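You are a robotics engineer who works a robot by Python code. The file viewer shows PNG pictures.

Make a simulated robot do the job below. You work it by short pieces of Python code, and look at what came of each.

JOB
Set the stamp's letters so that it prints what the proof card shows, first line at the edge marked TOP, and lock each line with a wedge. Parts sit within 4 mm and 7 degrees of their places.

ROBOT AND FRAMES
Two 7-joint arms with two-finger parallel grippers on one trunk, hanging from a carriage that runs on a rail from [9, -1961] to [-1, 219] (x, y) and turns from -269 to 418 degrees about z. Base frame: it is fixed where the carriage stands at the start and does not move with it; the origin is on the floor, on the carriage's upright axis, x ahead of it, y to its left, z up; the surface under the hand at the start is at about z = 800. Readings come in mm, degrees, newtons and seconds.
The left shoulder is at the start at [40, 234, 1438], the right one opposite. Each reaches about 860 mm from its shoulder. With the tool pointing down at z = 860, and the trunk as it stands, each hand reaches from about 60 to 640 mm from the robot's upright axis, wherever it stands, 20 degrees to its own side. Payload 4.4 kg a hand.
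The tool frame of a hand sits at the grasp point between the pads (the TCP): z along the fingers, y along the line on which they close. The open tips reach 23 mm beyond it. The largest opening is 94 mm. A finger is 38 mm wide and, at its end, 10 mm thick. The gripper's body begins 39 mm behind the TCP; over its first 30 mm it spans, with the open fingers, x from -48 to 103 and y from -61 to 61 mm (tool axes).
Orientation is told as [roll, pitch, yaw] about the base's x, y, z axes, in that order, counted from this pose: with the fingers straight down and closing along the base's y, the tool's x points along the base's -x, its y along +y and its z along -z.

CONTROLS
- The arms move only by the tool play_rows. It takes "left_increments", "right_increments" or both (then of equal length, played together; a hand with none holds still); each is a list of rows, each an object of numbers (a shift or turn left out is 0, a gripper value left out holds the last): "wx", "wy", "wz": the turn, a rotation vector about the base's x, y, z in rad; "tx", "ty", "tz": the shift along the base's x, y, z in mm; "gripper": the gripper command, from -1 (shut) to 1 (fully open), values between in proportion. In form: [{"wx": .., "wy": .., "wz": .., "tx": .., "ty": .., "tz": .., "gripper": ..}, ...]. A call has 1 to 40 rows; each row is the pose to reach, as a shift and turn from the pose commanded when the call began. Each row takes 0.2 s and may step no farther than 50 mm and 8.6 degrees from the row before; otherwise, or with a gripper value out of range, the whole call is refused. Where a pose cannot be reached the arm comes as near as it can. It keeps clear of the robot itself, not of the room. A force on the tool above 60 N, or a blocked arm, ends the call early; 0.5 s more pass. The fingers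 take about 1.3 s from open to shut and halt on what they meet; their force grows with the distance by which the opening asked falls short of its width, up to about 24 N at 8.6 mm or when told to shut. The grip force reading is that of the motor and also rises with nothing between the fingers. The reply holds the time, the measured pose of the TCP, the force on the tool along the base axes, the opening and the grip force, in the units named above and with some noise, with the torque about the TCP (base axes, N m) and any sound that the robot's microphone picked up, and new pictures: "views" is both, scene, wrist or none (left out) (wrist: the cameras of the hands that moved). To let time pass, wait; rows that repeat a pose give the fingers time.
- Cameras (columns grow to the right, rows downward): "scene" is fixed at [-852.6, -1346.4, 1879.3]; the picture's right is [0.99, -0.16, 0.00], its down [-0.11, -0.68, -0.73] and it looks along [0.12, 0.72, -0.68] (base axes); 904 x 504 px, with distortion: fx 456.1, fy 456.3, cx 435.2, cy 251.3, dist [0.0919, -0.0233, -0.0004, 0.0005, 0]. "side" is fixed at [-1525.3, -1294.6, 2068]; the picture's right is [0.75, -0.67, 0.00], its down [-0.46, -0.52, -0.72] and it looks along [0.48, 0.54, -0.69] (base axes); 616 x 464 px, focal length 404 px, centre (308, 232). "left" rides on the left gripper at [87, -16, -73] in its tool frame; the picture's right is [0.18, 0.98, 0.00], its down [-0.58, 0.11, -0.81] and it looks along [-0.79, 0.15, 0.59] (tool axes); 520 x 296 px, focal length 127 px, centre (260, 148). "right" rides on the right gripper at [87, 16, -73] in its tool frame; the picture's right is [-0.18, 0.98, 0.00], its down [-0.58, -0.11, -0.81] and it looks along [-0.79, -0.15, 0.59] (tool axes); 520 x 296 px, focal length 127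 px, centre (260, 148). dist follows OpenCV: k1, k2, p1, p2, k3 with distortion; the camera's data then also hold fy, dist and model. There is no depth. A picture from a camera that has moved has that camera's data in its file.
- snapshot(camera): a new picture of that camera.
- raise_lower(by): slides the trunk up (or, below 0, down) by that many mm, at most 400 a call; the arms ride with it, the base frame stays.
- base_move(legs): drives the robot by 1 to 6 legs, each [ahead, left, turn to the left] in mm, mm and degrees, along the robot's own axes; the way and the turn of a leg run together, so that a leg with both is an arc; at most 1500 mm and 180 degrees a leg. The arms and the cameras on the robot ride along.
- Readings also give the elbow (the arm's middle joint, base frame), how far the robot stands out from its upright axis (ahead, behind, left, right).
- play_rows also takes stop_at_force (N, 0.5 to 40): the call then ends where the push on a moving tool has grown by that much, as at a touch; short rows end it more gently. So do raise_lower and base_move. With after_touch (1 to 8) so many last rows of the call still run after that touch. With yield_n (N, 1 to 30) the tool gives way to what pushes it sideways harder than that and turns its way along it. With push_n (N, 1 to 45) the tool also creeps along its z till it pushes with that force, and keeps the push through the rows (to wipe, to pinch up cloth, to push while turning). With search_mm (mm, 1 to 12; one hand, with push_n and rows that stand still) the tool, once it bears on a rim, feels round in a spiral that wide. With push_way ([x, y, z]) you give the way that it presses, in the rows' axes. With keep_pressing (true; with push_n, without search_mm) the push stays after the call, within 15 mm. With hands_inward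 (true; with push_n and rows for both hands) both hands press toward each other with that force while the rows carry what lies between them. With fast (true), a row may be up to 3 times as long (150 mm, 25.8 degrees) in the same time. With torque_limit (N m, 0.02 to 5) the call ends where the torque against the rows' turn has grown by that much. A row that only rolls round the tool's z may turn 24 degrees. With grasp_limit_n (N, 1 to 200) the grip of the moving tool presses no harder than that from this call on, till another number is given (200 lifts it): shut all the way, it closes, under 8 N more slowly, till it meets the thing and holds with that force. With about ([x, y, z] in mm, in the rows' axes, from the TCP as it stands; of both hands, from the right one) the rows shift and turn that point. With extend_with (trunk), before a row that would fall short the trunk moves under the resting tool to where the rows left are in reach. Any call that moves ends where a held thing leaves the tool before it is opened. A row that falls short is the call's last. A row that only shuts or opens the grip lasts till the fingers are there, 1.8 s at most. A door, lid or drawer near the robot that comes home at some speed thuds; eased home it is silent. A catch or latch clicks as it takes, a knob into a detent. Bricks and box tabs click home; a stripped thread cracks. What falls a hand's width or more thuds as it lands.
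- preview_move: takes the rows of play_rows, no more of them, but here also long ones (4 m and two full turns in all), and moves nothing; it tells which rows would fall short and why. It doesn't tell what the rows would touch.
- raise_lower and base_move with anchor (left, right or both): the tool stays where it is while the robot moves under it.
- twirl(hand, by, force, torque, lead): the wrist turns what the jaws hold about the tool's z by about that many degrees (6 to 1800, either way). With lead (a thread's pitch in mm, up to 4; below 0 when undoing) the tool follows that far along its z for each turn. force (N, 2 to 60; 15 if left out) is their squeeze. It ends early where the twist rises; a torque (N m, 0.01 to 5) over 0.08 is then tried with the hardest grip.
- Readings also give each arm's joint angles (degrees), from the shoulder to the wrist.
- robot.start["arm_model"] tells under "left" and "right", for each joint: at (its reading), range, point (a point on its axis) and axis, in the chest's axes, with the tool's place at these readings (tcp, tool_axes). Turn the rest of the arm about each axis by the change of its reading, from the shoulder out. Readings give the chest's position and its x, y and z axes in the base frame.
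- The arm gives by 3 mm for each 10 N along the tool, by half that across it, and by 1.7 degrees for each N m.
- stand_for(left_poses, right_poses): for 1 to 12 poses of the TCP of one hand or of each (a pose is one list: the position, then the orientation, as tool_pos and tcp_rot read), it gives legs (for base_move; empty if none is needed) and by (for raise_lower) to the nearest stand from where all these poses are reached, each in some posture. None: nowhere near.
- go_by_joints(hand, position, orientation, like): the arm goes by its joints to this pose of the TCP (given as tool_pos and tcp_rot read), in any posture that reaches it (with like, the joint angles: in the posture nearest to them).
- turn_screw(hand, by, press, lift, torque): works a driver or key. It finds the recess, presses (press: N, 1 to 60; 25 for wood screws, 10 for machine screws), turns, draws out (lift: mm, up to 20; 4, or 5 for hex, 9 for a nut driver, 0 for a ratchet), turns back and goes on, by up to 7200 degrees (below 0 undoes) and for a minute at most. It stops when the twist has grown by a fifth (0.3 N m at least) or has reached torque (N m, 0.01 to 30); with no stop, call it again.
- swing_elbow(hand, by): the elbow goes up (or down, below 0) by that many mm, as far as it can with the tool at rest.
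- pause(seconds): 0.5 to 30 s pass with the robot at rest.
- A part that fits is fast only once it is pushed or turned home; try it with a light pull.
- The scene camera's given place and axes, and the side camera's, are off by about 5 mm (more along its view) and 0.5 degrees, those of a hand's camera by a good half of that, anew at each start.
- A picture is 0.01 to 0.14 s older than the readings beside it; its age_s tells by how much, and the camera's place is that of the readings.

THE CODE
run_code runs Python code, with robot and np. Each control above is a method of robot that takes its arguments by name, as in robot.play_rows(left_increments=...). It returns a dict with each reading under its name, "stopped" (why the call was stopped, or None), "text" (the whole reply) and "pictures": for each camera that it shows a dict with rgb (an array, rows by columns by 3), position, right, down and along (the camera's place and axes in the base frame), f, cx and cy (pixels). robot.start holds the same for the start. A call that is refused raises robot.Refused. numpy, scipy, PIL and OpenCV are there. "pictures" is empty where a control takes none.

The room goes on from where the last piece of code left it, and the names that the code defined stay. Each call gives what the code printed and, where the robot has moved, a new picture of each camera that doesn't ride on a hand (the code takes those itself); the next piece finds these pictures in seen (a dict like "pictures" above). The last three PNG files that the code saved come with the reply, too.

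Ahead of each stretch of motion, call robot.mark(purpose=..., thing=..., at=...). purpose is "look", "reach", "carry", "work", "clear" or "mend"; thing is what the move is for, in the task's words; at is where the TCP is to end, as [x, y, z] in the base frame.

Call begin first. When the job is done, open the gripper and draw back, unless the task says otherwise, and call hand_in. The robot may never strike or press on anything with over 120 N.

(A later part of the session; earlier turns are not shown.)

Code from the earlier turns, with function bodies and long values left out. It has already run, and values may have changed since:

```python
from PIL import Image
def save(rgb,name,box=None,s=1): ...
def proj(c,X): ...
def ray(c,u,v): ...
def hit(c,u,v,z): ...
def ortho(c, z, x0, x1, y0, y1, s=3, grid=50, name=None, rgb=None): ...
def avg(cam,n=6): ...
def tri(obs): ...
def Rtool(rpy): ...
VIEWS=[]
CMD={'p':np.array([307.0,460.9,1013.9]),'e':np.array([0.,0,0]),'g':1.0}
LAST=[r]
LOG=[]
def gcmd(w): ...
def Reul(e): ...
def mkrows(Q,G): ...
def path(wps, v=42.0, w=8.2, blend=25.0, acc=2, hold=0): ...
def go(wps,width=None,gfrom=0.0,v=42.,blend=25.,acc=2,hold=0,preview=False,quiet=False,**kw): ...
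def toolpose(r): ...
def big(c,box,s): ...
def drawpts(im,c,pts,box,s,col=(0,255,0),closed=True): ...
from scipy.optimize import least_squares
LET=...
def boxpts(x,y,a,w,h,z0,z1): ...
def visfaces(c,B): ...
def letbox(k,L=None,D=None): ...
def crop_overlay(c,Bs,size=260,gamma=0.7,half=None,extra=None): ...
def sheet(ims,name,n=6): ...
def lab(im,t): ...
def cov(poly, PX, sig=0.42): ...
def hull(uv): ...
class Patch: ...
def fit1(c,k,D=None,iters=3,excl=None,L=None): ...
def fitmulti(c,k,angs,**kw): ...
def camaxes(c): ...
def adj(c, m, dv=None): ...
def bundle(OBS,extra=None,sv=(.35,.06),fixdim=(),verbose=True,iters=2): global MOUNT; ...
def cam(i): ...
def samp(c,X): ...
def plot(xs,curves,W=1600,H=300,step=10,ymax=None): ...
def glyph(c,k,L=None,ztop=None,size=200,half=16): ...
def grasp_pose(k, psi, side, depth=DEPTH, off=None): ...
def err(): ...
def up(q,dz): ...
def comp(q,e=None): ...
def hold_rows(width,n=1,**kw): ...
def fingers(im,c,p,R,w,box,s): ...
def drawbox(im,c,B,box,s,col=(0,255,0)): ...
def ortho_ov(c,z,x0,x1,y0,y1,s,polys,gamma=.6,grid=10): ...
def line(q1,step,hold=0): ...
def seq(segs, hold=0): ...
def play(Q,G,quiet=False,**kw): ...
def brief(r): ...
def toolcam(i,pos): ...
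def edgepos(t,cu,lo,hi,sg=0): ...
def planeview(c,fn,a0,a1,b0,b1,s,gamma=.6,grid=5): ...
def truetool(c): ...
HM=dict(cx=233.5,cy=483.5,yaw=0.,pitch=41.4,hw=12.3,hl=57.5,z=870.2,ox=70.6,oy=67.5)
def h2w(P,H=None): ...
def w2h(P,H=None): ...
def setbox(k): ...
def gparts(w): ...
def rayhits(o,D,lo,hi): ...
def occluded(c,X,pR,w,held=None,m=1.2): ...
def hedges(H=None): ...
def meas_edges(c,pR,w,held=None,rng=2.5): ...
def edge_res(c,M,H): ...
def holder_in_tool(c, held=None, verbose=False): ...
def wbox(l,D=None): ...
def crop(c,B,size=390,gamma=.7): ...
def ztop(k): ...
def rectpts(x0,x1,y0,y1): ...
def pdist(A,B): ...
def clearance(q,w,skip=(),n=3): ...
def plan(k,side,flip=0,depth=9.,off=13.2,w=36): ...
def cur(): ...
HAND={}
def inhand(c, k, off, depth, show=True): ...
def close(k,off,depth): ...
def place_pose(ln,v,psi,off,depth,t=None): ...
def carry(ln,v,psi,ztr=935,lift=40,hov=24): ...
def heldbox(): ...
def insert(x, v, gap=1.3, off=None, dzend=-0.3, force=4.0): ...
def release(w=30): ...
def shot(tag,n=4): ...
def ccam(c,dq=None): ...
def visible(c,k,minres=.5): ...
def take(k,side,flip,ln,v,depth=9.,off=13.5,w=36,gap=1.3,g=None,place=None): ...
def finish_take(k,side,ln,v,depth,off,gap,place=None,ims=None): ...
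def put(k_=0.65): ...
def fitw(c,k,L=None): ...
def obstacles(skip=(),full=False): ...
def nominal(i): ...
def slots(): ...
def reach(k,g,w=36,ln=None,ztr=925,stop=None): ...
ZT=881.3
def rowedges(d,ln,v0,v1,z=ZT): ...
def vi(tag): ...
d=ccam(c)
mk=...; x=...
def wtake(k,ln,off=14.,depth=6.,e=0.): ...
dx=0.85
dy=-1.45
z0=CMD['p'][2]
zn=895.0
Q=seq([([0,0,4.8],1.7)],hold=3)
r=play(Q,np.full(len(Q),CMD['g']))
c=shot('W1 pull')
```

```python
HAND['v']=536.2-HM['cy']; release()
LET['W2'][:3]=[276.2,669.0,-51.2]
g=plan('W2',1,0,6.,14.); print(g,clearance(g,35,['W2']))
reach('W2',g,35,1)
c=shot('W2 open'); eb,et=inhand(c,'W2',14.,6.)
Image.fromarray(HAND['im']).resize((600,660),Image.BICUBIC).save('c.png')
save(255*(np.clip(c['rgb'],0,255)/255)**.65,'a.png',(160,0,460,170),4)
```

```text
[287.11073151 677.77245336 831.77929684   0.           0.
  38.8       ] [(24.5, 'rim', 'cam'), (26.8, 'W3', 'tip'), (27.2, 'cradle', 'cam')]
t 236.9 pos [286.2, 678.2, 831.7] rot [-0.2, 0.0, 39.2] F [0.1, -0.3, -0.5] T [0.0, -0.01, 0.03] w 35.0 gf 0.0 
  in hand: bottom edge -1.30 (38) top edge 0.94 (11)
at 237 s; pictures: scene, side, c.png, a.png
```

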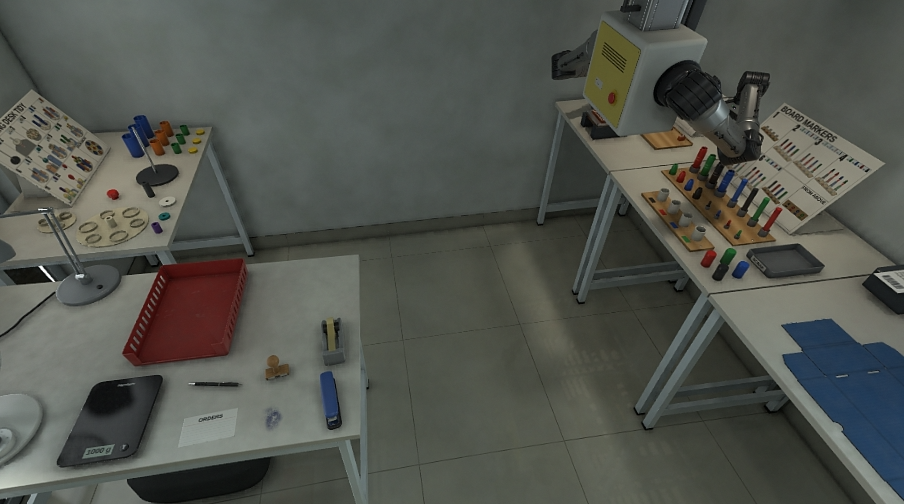

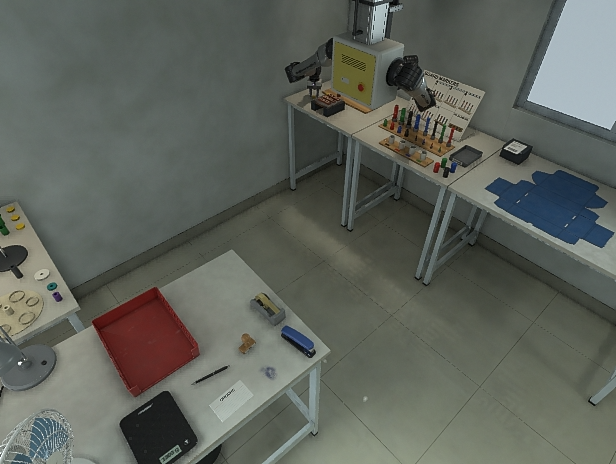

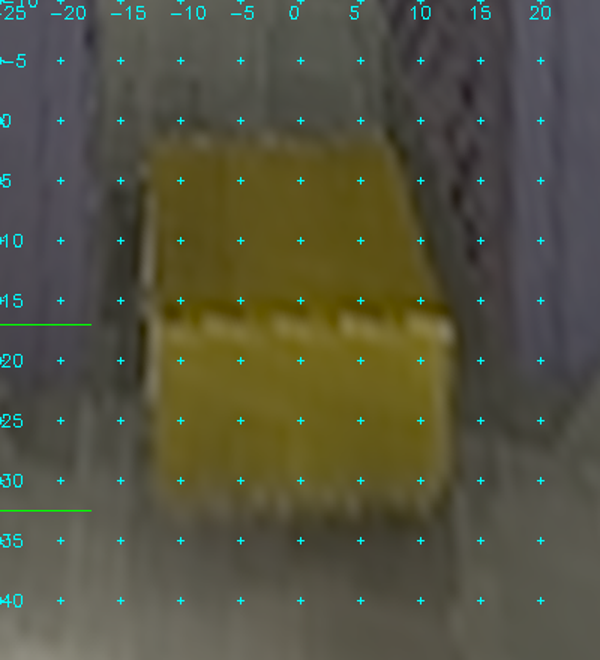

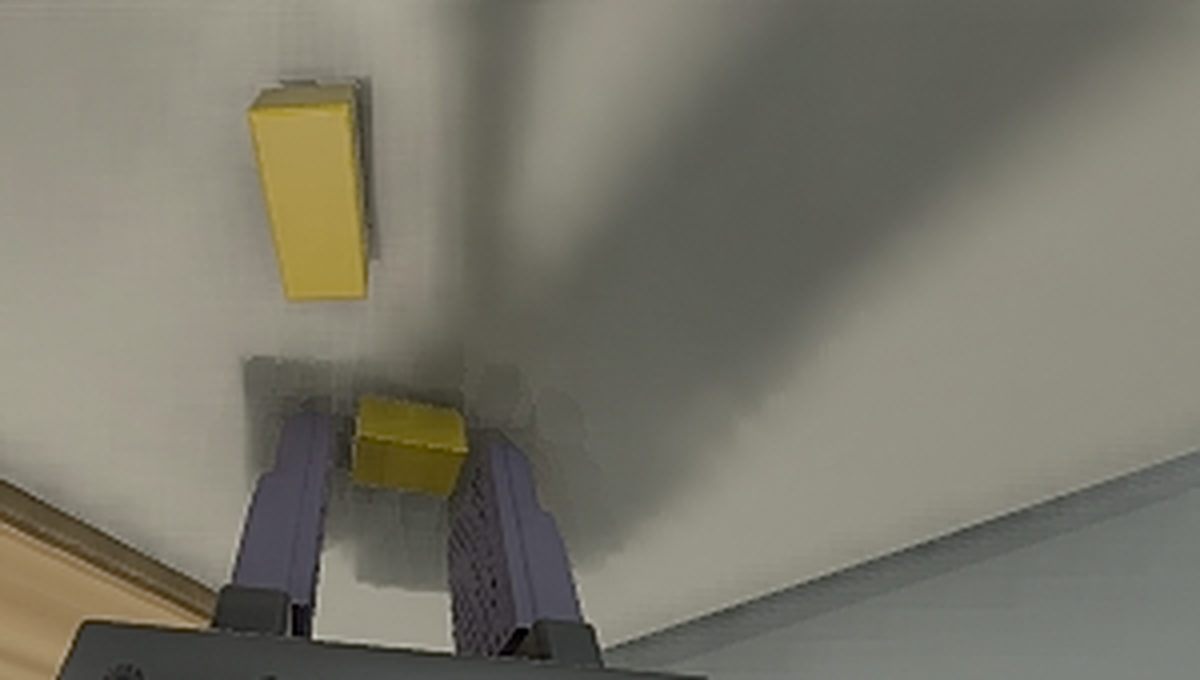

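```python
d=ccam(VIEWS[-1]); x=np.r_[13.6,23.6,15.3,LET['W3'][:3]]
for it in range(2):
    pa=Patch(d,mk(x),margin=3,glyph=False); x=least_squares(lambda x:pa.res(d,mk(x)),x,loss='soft_l1',f_scale=8).x
print('W3',x.round(2)); W3fit=x.copy()
wtake('W2',1,e=-0.1)
```

```text
W3 [ 13.82  24.52  13.41 256.39 622.74  51.76]
t 237.6 pos [285.4, 677.1, 830.9] rot [-0.2, -0.1, 38.8] F [0.19, -0.06, 0.36] T [0.01, -0.04, -0.02] w 23.1 gf 24.2 
  in hand: bottom edge -2.45 (35) top edge -0.08 (13)
t 240.2 pos [232.2, 549.7, 919.0] rot [-0.3, 0.1, 90.3] F [0.5, -0.3, 0.0] T [-0.02, -0.01, 0.01] w 23.1 gf 24.6 
  tool by holder [233.5  549.27  90.07] by camera pose [232.91 549.86 919.18  90.06] edges 1 2 rms 0.09
[233.26 549.1  920.1 ]
  in hand: bottom edge 0.56 (49) top edge -0.12 (22)
rows by cmd pose [(array([-11.22,  11.87]), 0.32), (array([-11.07,  11.75]), 0.34), (array([-10.02,  11.58]), 0.78)]
at 240 s; pictures: scene, side, a.png, c.png
```

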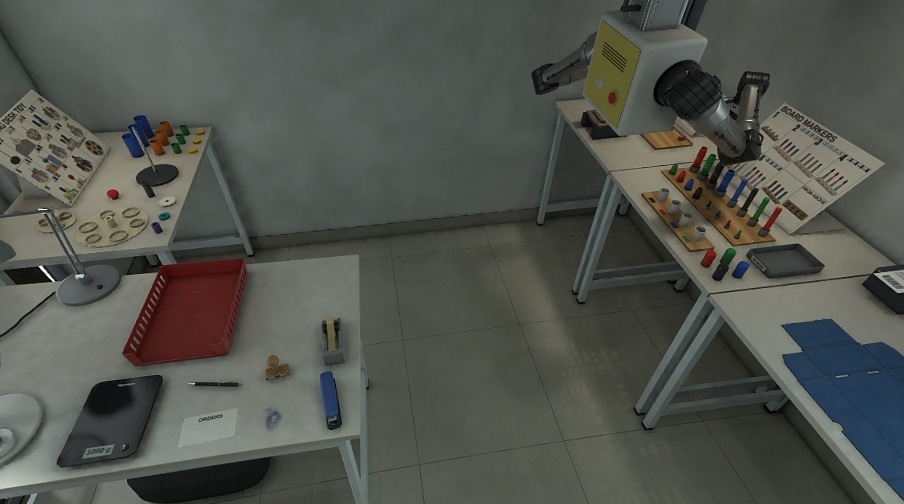

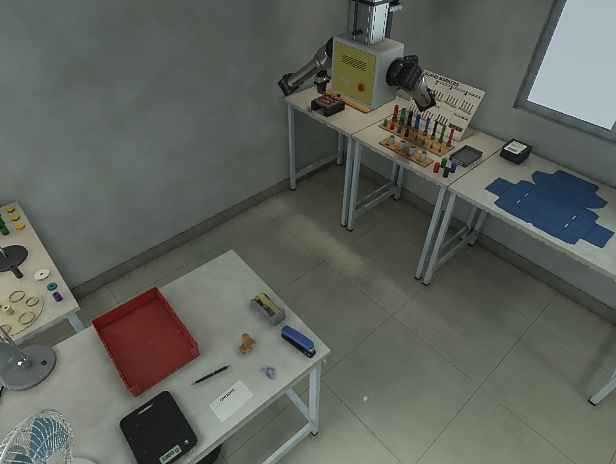

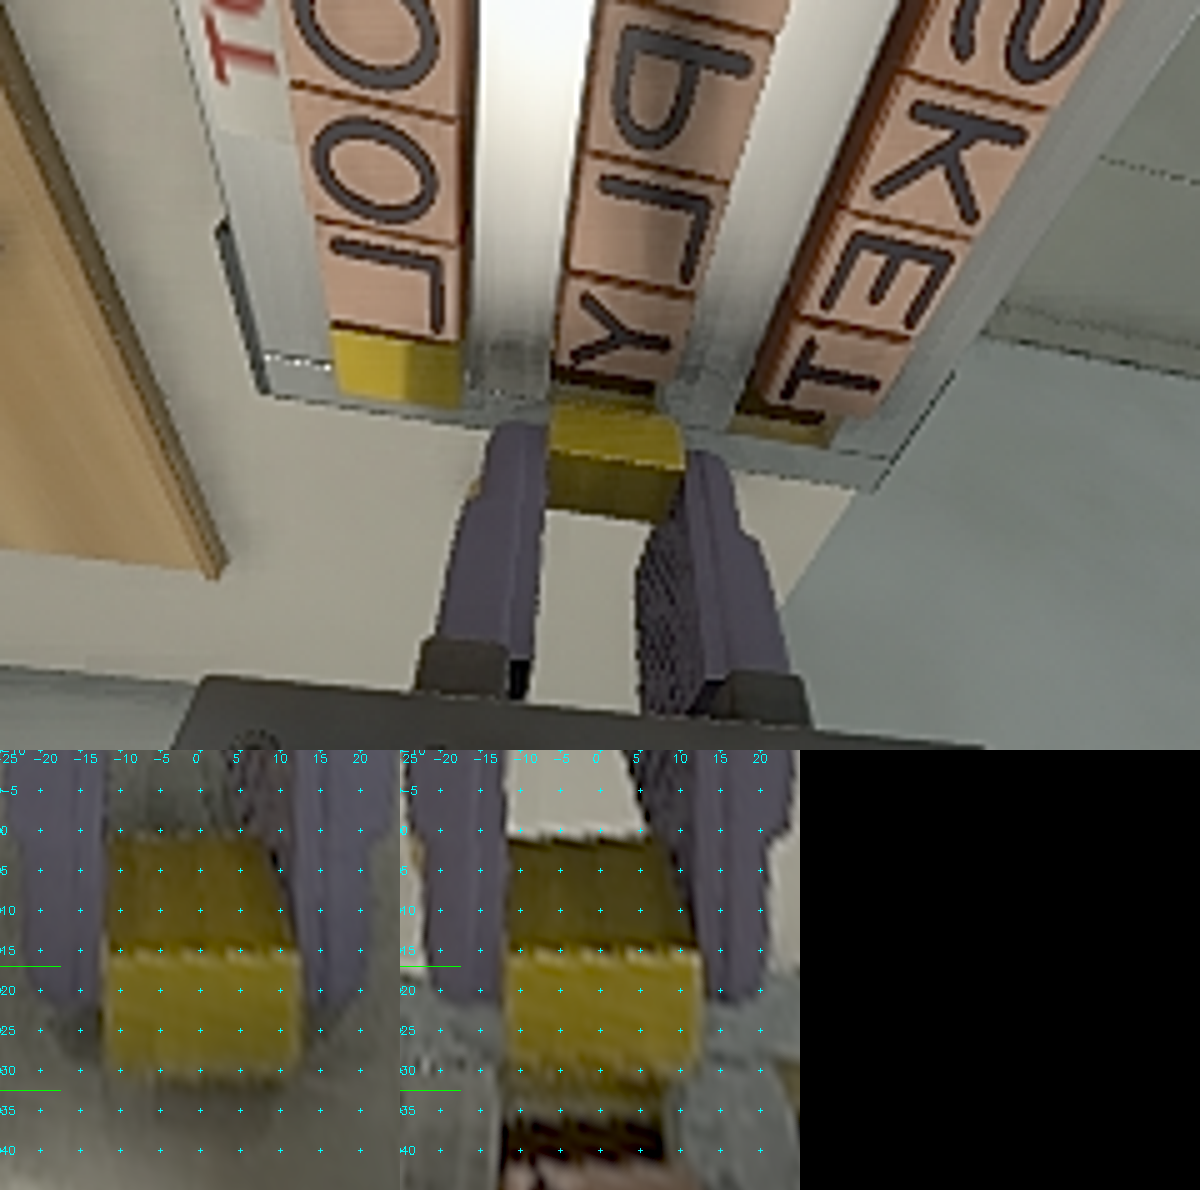

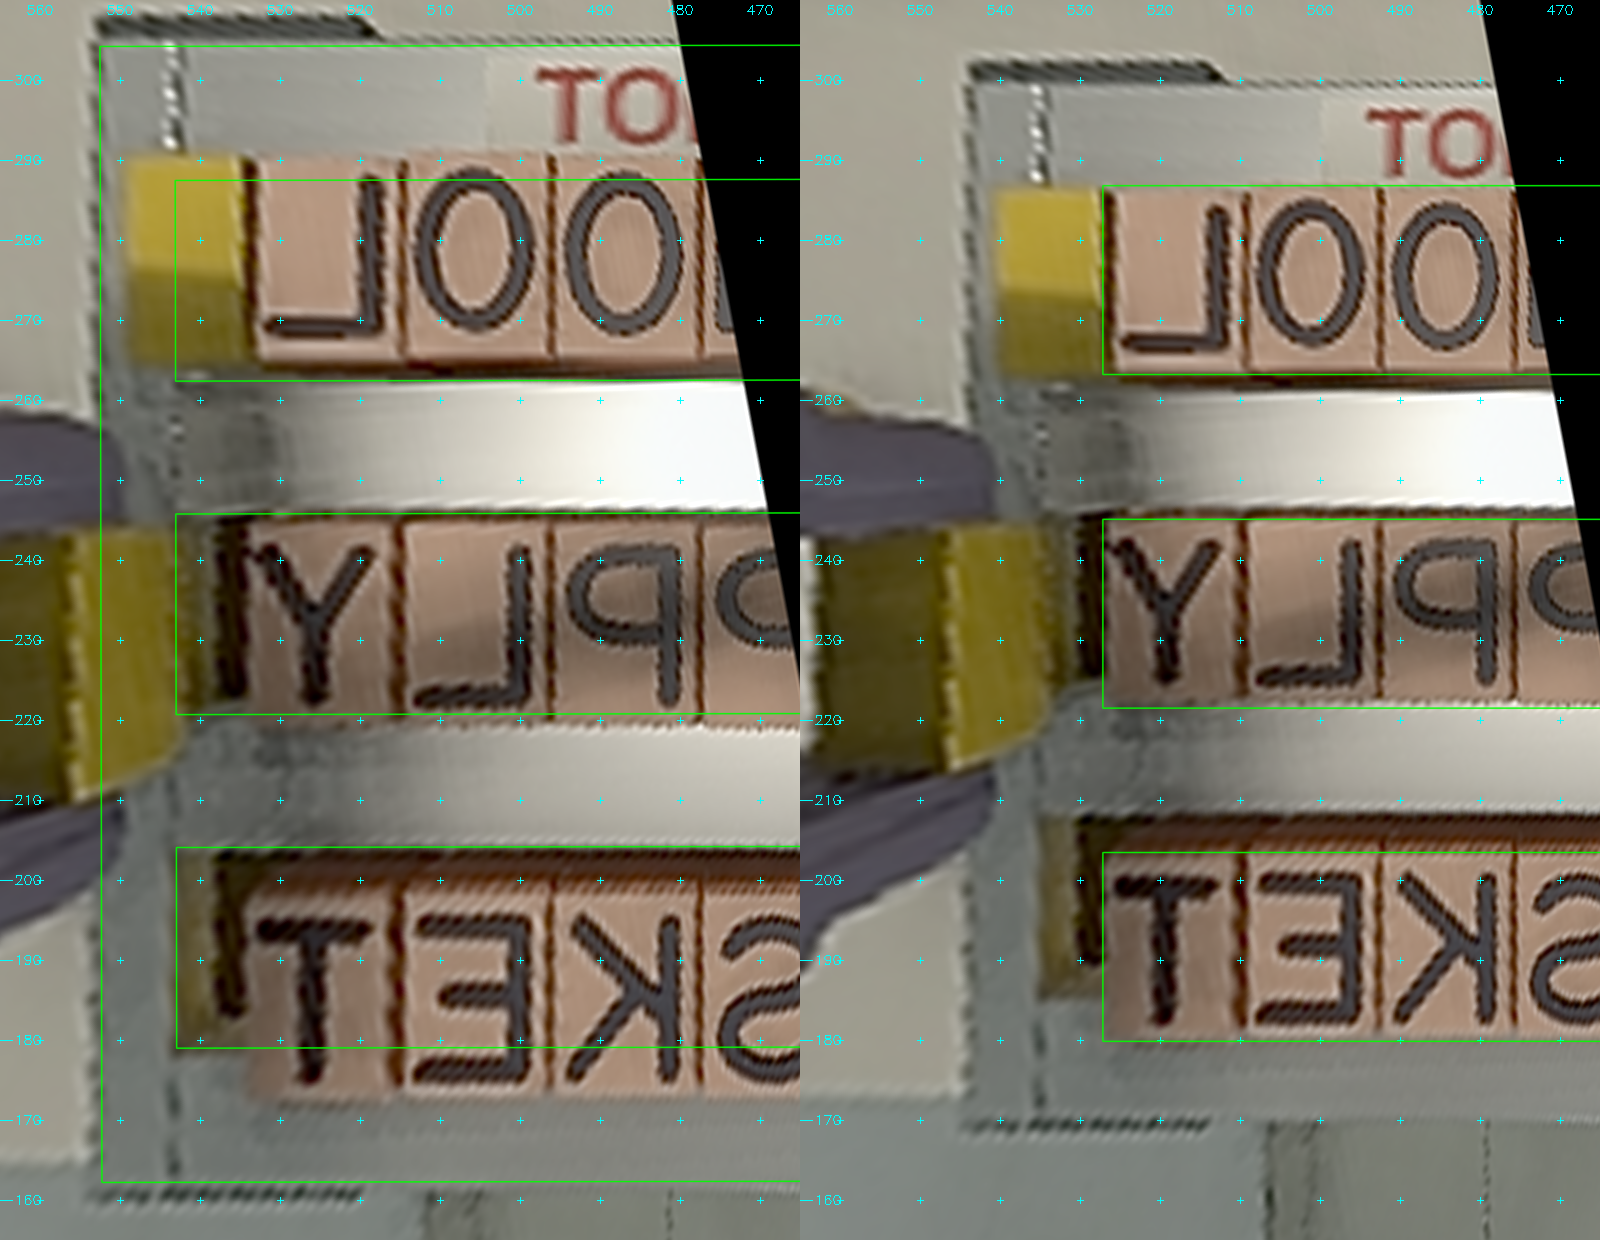

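```python
def wdown(dx,dy):
    z0=CMD['p'][2]
    Q=seq([([dx,0,-2],4),([dx,0,907-z0],4.5),([dx,dy,903-z0],2),([dx,dy,897-z0],2),([dx,dy,891.5-z0],1)],hold=1)
    r=play(Q,np.full(len(Q),CMD['g']),stop_at_force=6.); print(CMD['p'])
    c=shot(HAND['k']+' in'); save(255*(np.clip(c['rgb'],0,255)/255)**.6,'b.png',(200,60,360,170),6); return r
r=wdown(0.0,-0.5)
```

```text
t 244.0 pos [233.3, 550.5, 894.5] rot [-0.3, 0.0, 89.9] F [0.8, 0.3, 1.4] T [-0.03, -0.04, 0.02] w 23.1 gf 23.9 STOP stopped in row 17 (left hand): the force on the tool changed by as muc
[233.26234084 548.59990445 894.5       ]
at 244 s; pictures: scene, side, b.png
```

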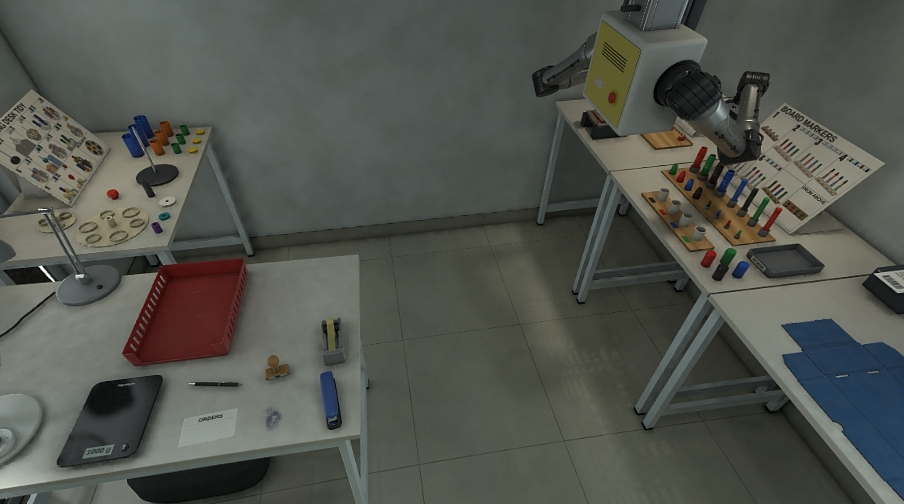

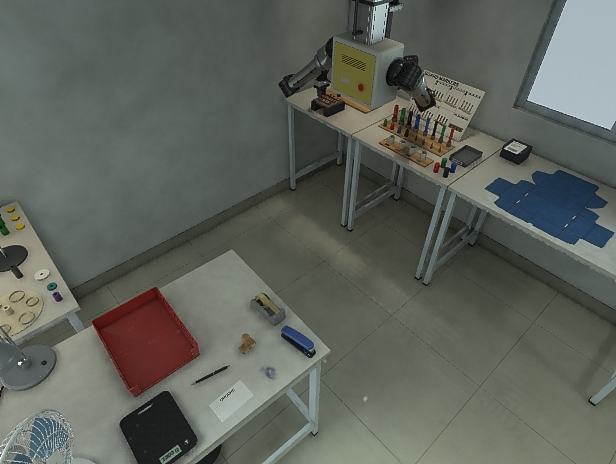

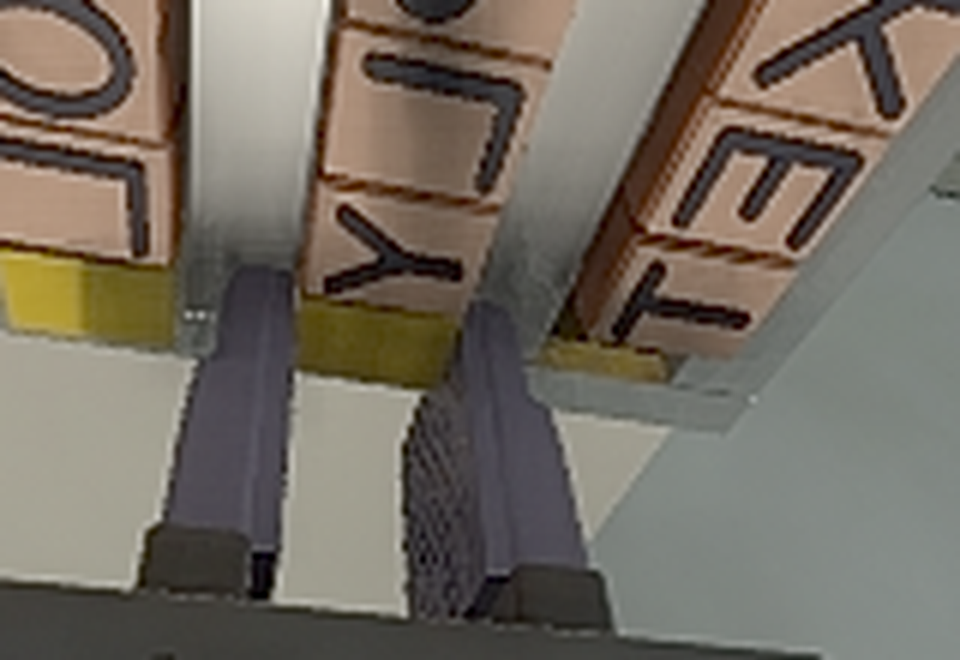

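```python
robot.mark(purpose='work',thing='wedge of line 2: press home, then a light pull',at=[233.3,549,893])
Q=seq([([0,0,-4.2],1.4)],hold=2)
r=play(Q,np.full(len(Q),CMD['g'])); print(CMD['p']); print(r['left_contact_force'])
c=shot('W2 press'); print(truetool(c)[0])
Image.fromarray(np.hstack([big({'rgb':255*(np.clip(v['rgb'],0,255)/255)**.6},(195,85,305,145),7) for v in VIEWS[-2:]])).save('b.png')
```

```text
t 245.0 pos [232.6, 550.5, 893.7] rot [-0.1, 0.1, 90.0] F [-1.75, -2.59, 11.33] T [-0.09, 0.15, 0.04] w 23.1 gf 23.8 
[233.26234084 548.59990445 890.3       ]
[-0.9, -2.3, 11.5]
[232.50594194 548.99670591 892.45908328]
at 245 s; pictures: scene, side, b.png
```

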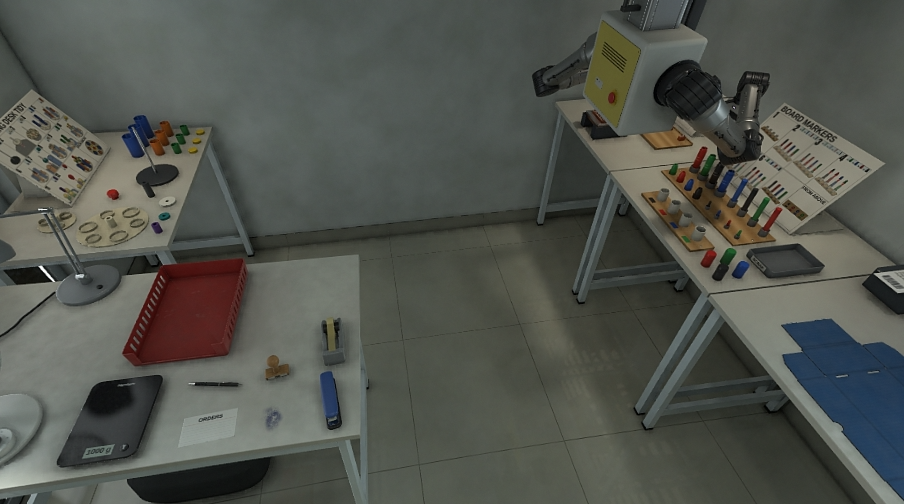

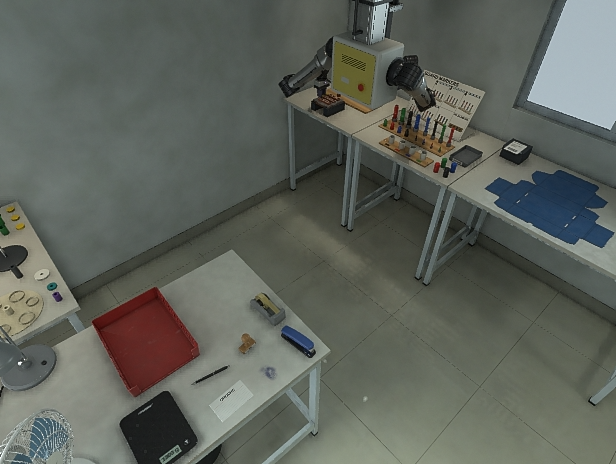

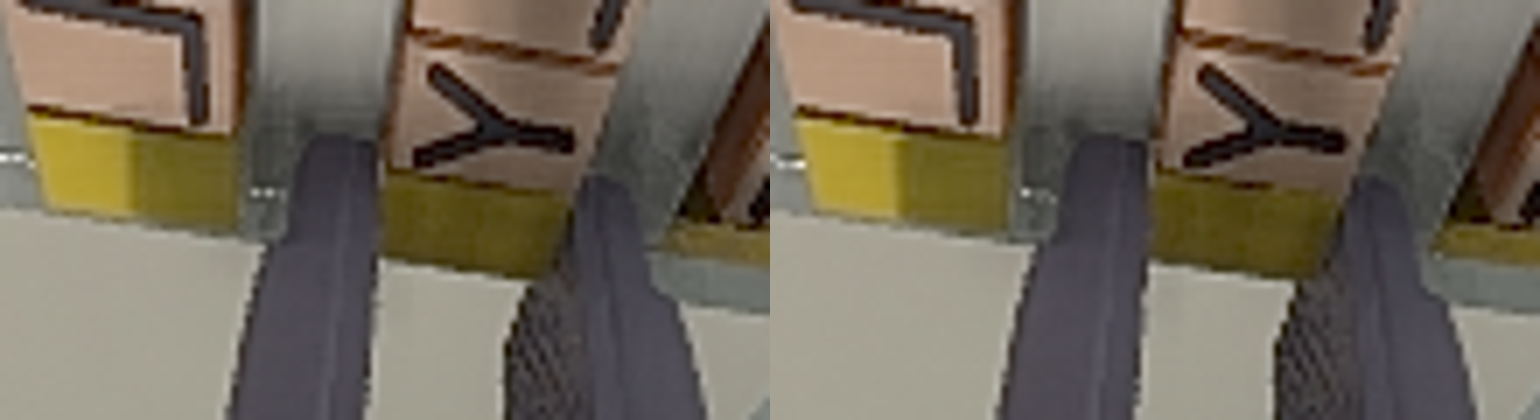

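```python
print(LOG[-1]['text'][:200], LOG[-2]['text'][:300])
Q=seq([([0,0,895.7-CMD['p'][2]],1.9)],hold=3)
r=play(Q,np.full(len(Q),CMD['g'])); print(CMD['p'])
c=shot('W2 pull'); print(truetool(c)[0])
Image.fromarray(np.hstack([big({'rgb':255*(np.clip(v['rgb'],0,255)/255)**.6},(195,85,305,145),7) for v in VIEWS[-2:]])).save('b.png')
```

```text
time_s: 245.0
left_tool_pos: [232.6, 550.5, 893.7]
left_tcp_rot: [-0.1, 0.1, 90.0]
left_contact_force: [-0.9, -2.3, 11.5]
left_mean force: [-1.75, -2.59, 11.33]
left_ft_torque: [-0.09, 0.15, 0.04]
lef time_s: 244.0
left_tool_pos: [233.3, 550.5, 894.5]
left_tcp_rot: [-0.3, 0.0, 89.9]
left_contact_force: [0.8, 0.3, 1.4]
left_ft_torque: [-0.03, -0.04, 0.02]
left_grip_width: 23.1
left_grasp_force: 23.9
left_joint angles: [-33.0, 39.8, 31.5, 112.8, 48.2, -94.2, 83.0]
left_elbow: [-87.5, 486.9, 1051.4]
t 246.3 pos [232.7, 550.1, 894.4] rot [-0.3, 0.0, 90.1] F [-0.04, 0.53, -0.33] T [-0.01, 0.02, 0.0] w 23.1 gf 24.4 
[233.26234084 548.59990445 895.7       ]
[234.46396222 551.0911723  895.9684565 ]
at 246 s; pictures: scene, side, b.png
```

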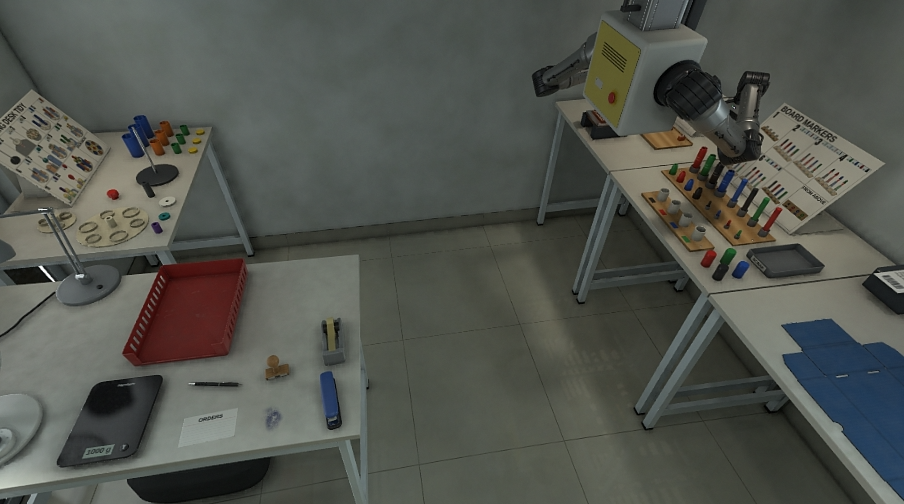

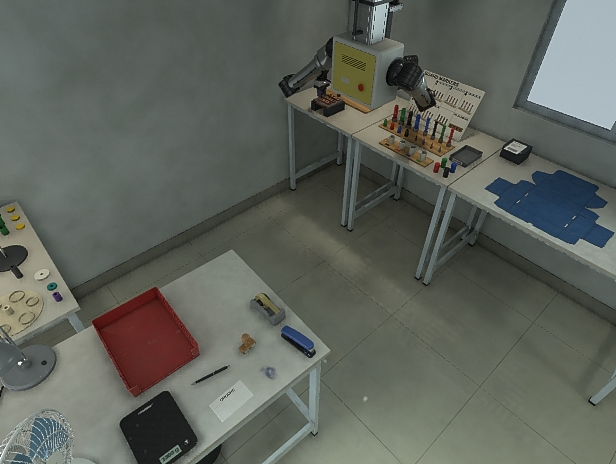

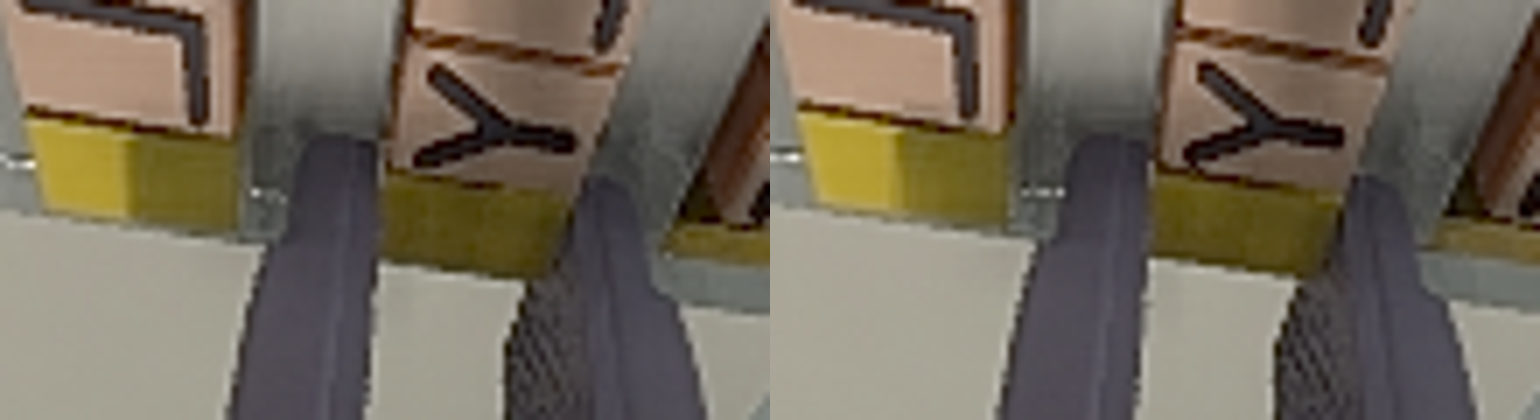

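```python
robot.mark(purpose='mend',thing='wedge of line 2: grip higher and press home',at=[233.3,549,896])
q=cur(); q2=up(q,1.2)
r=play(np.array([q,q2,q2]),np.array([gcmd(28),gcmd(28),-1.]))
c=shot('W2 regrip'); inhand(c,'W2',14.,6.); im1=HAND['im']
Q=seq([([0,0,-4.0],1.0)],hold=2)
r=play(Q,np.full(len(Q),CMD['g'])); print(CMD['p'])
c=shot('W2 press2')
Image.fromarray(np.hstack([big({'rgb':255*(np.clip(v['rgb'],0,255)/255)**.6},(195,85,305,145),7) for v in VIEWS[-2:]])).save('b.png')
Image.fromarray(im1).save('c.png')
```

```text
t 248.1 pos [233.2, 549.9, 896.4] rot [-0.3, 0.0, 90.0] F [0.2, 0.4, 1.1] T [-0.04, 0.0, 0.03] w 23.1 gf 24.4 
  in hand: bottom edge 0.29 (4) top edge 3.00 (9)
t 249.4 pos [232.1, 549.5, 894.7] rot [-0.3, 0.1, 90.0] F [-1.47, -1.36, 5.49] T [-0.05, 0.0, 0.0] w 23.1 gf 23.6 
    heard: snap
[233.26234084 548.59990445 892.9       ]
at 249 s; pictures: scene, side, b.png, c.png
```

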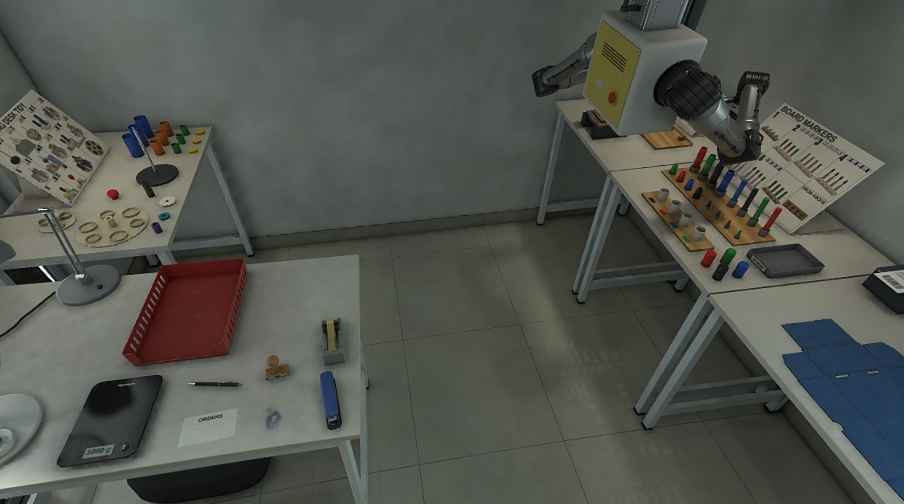

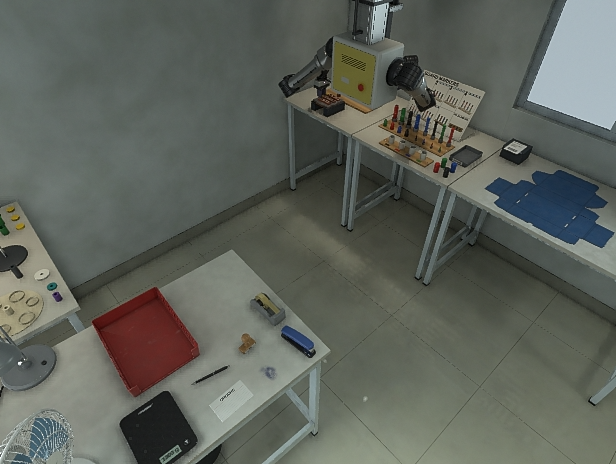

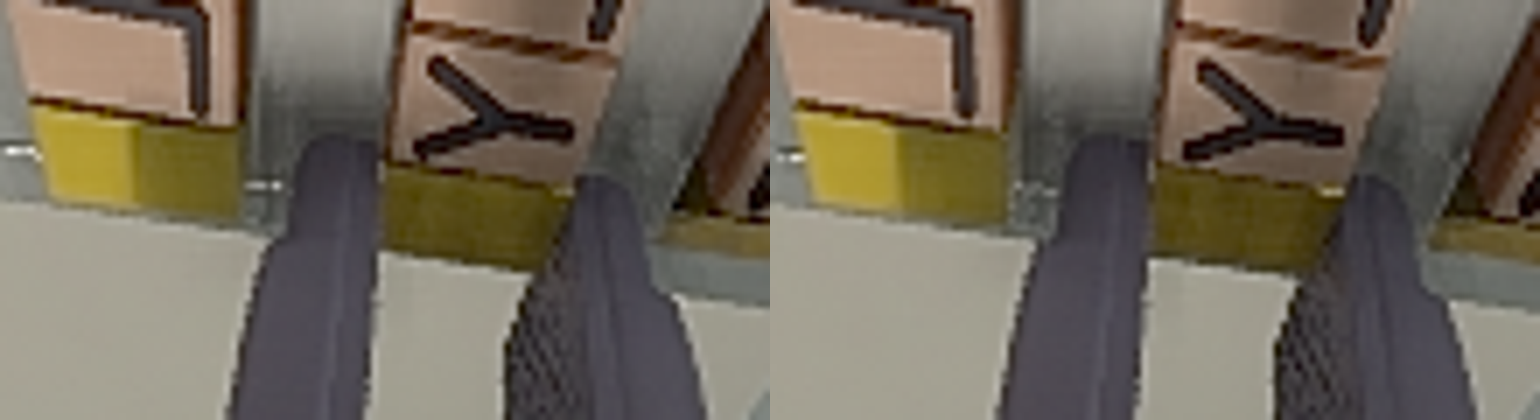

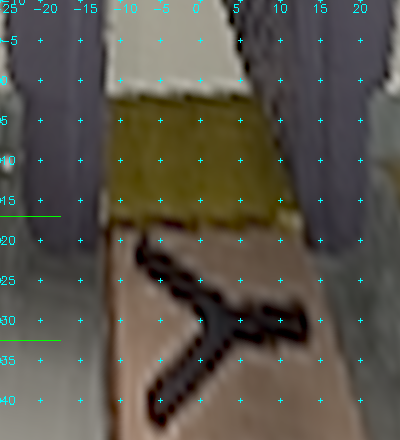

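```python
robot.mark(purpose='work',thing='wedge of line 2: light pull',at=[233.3,549,896])
Q=seq([([0,0,3.4],1.7)],hold=3)
r=play(Q,np.full(len(Q),CMD['g'])); print(CMD['p'])
```

```text
t 250.9 pos [232.0, 549.4, 894.7] rot [-0.3, -0.1, 90.1] F [-0.17, 1.37, -0.24] T [0.07, 0.0, 0.02] w 23.1 gf 24.2 
[233.26234084 548.59990445 896.3       ]
at 251 s; pictures: scene, side
```

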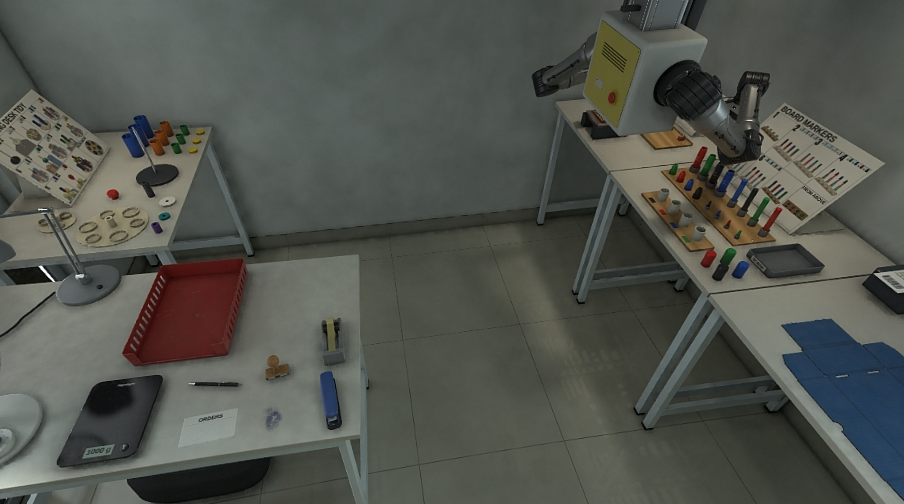

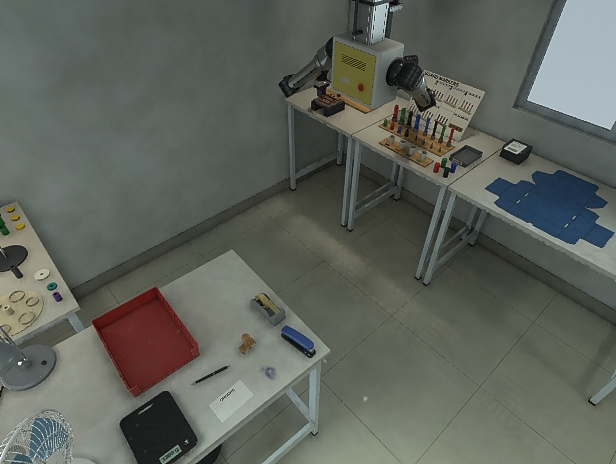

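```python
Q=seq([([0,0,1.6],1.7)],hold=3)
r=play(Q,np.full(len(Q),CMD['g'])); print(CMD['p'])
c=shot('W2 pull2')
Image.fromarray(np.hstack([big({'rgb':255*(np.clip(v['rgb'],0,255)/255)**.6},(195,85,305,145),7) for v in VIEWS[-2:]])).save('b.png')
```

```text
t 251.8 pos [233.2, 548.7, 897.2] rot [-0.3, -0.6, 90.0] F [-0.88, 2.24, -1.36] T [0.29, 0.02, -0.02] w 23.1 gf 24.2 
[233.26234084 548.59990445 897.9       ]
at 252 s; pictures: scene, side, b.png
```

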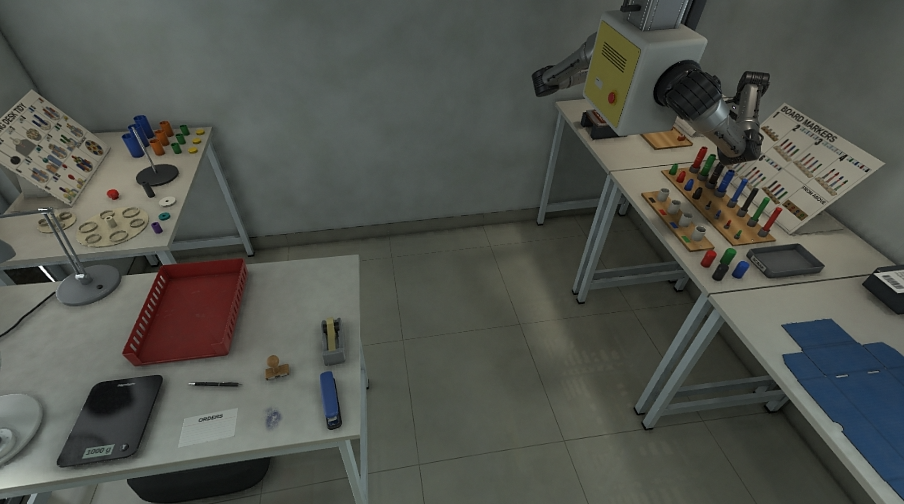

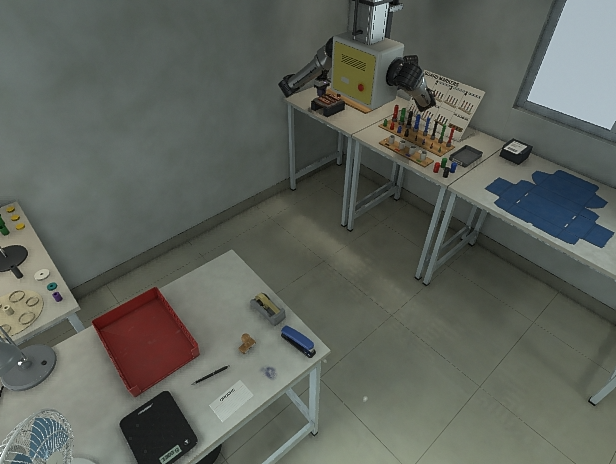

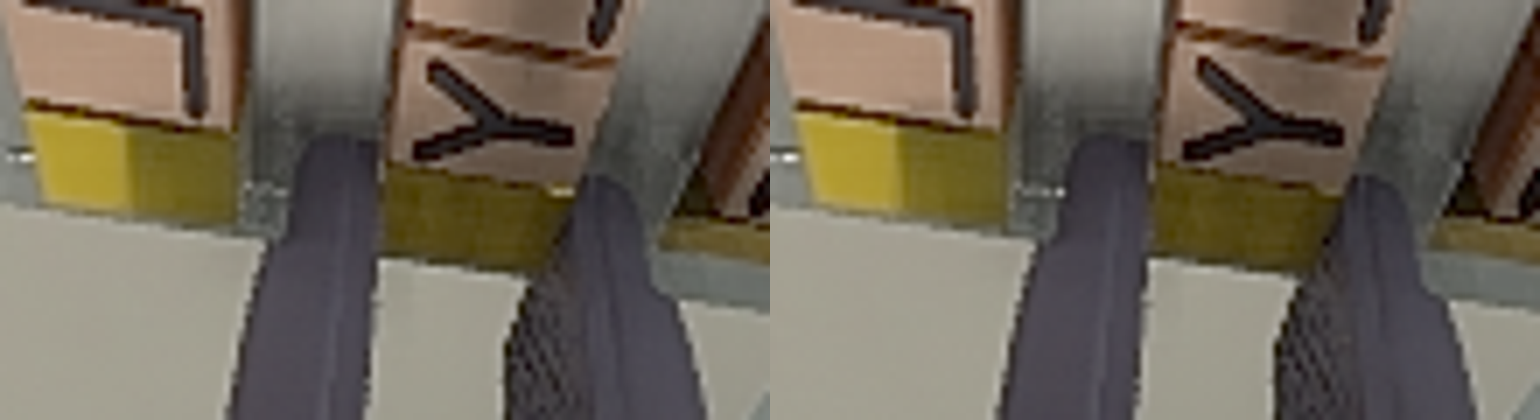

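```python
Q=seq([([0,0,-2.3],1.2)],hold=1)
r=play(Q,np.full(len(Q),CMD['g']))
HAND['v']=536.2-HM['cy']; release()
LET['W3'][:3]=[256.3,622.6,52.2]
for sd_,fl in ((1,0),(-1,0),(1,180)):
    g=plan('W3',sd_,fl,5.,14.); print(sd_,fl,g.round(1),clearance(g,35,['W3']))
g=plan('W3',1,0,5.,14.)
reach('W3',g,35,2)
c=shot('W3 open'); eb,et=inhand(c,'W3',14.,5.); print(truetool(c)[0],LAST[0]['left_joint angles'])
Image.fromarray(HAND['im']).resize((600,660),Image.BICUBIC).save('c.png')
save(255*(np.clip(c['rgb'],0,255)/255)**.65,'a.png',(60,0,460,170),4)
```

```text
t 252.5 pos [233.4, 549.9, 894.8] rot [-0.2, -0.2, 89.9] F [0.5, 1.0, -0.9] T [0.11, 0.0, -0.03] w 23.1 gf 24.4 
1 0 [245.2 631.2 832.8   0.    0.  142.2] [(14.1, 'rim', 'cam'), (19.1, 'cradle', 'rail'), (20.3, 'set', 'body')]
-1 0 [245.2 631.2 832.8   0.    0.  -37.8] [(19.1, 'cradle', 'rail'), (20.3, 'set', 'body'), (21.3, 'rim', 'body')]
1 180 [267.4 614.  832.8   0.    0.  -37.8] [(5.3, 'rim', 'rail'), (6.6, 'set', 'body'), (10.5, 'cradle', 'blk')]
t 257.0 pos [244.0, 632.5, 831.7] rot [-0.2, 0.3, 142.0] F [-0.2, -0.3, 1.2] T [0.01, 0.01, 0.0] w 34.9 gf 0.2 
  in hand: bottom edge -1.23 (42) top edge 1.05 (4)
[244.03157686 633.28078256 832.89738971] [-20.7, 36.3, 33.2, 89.7, 41.3, -89.9, 115.6]
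at 257 s; pictures: scene, side, c.png, a.png
```

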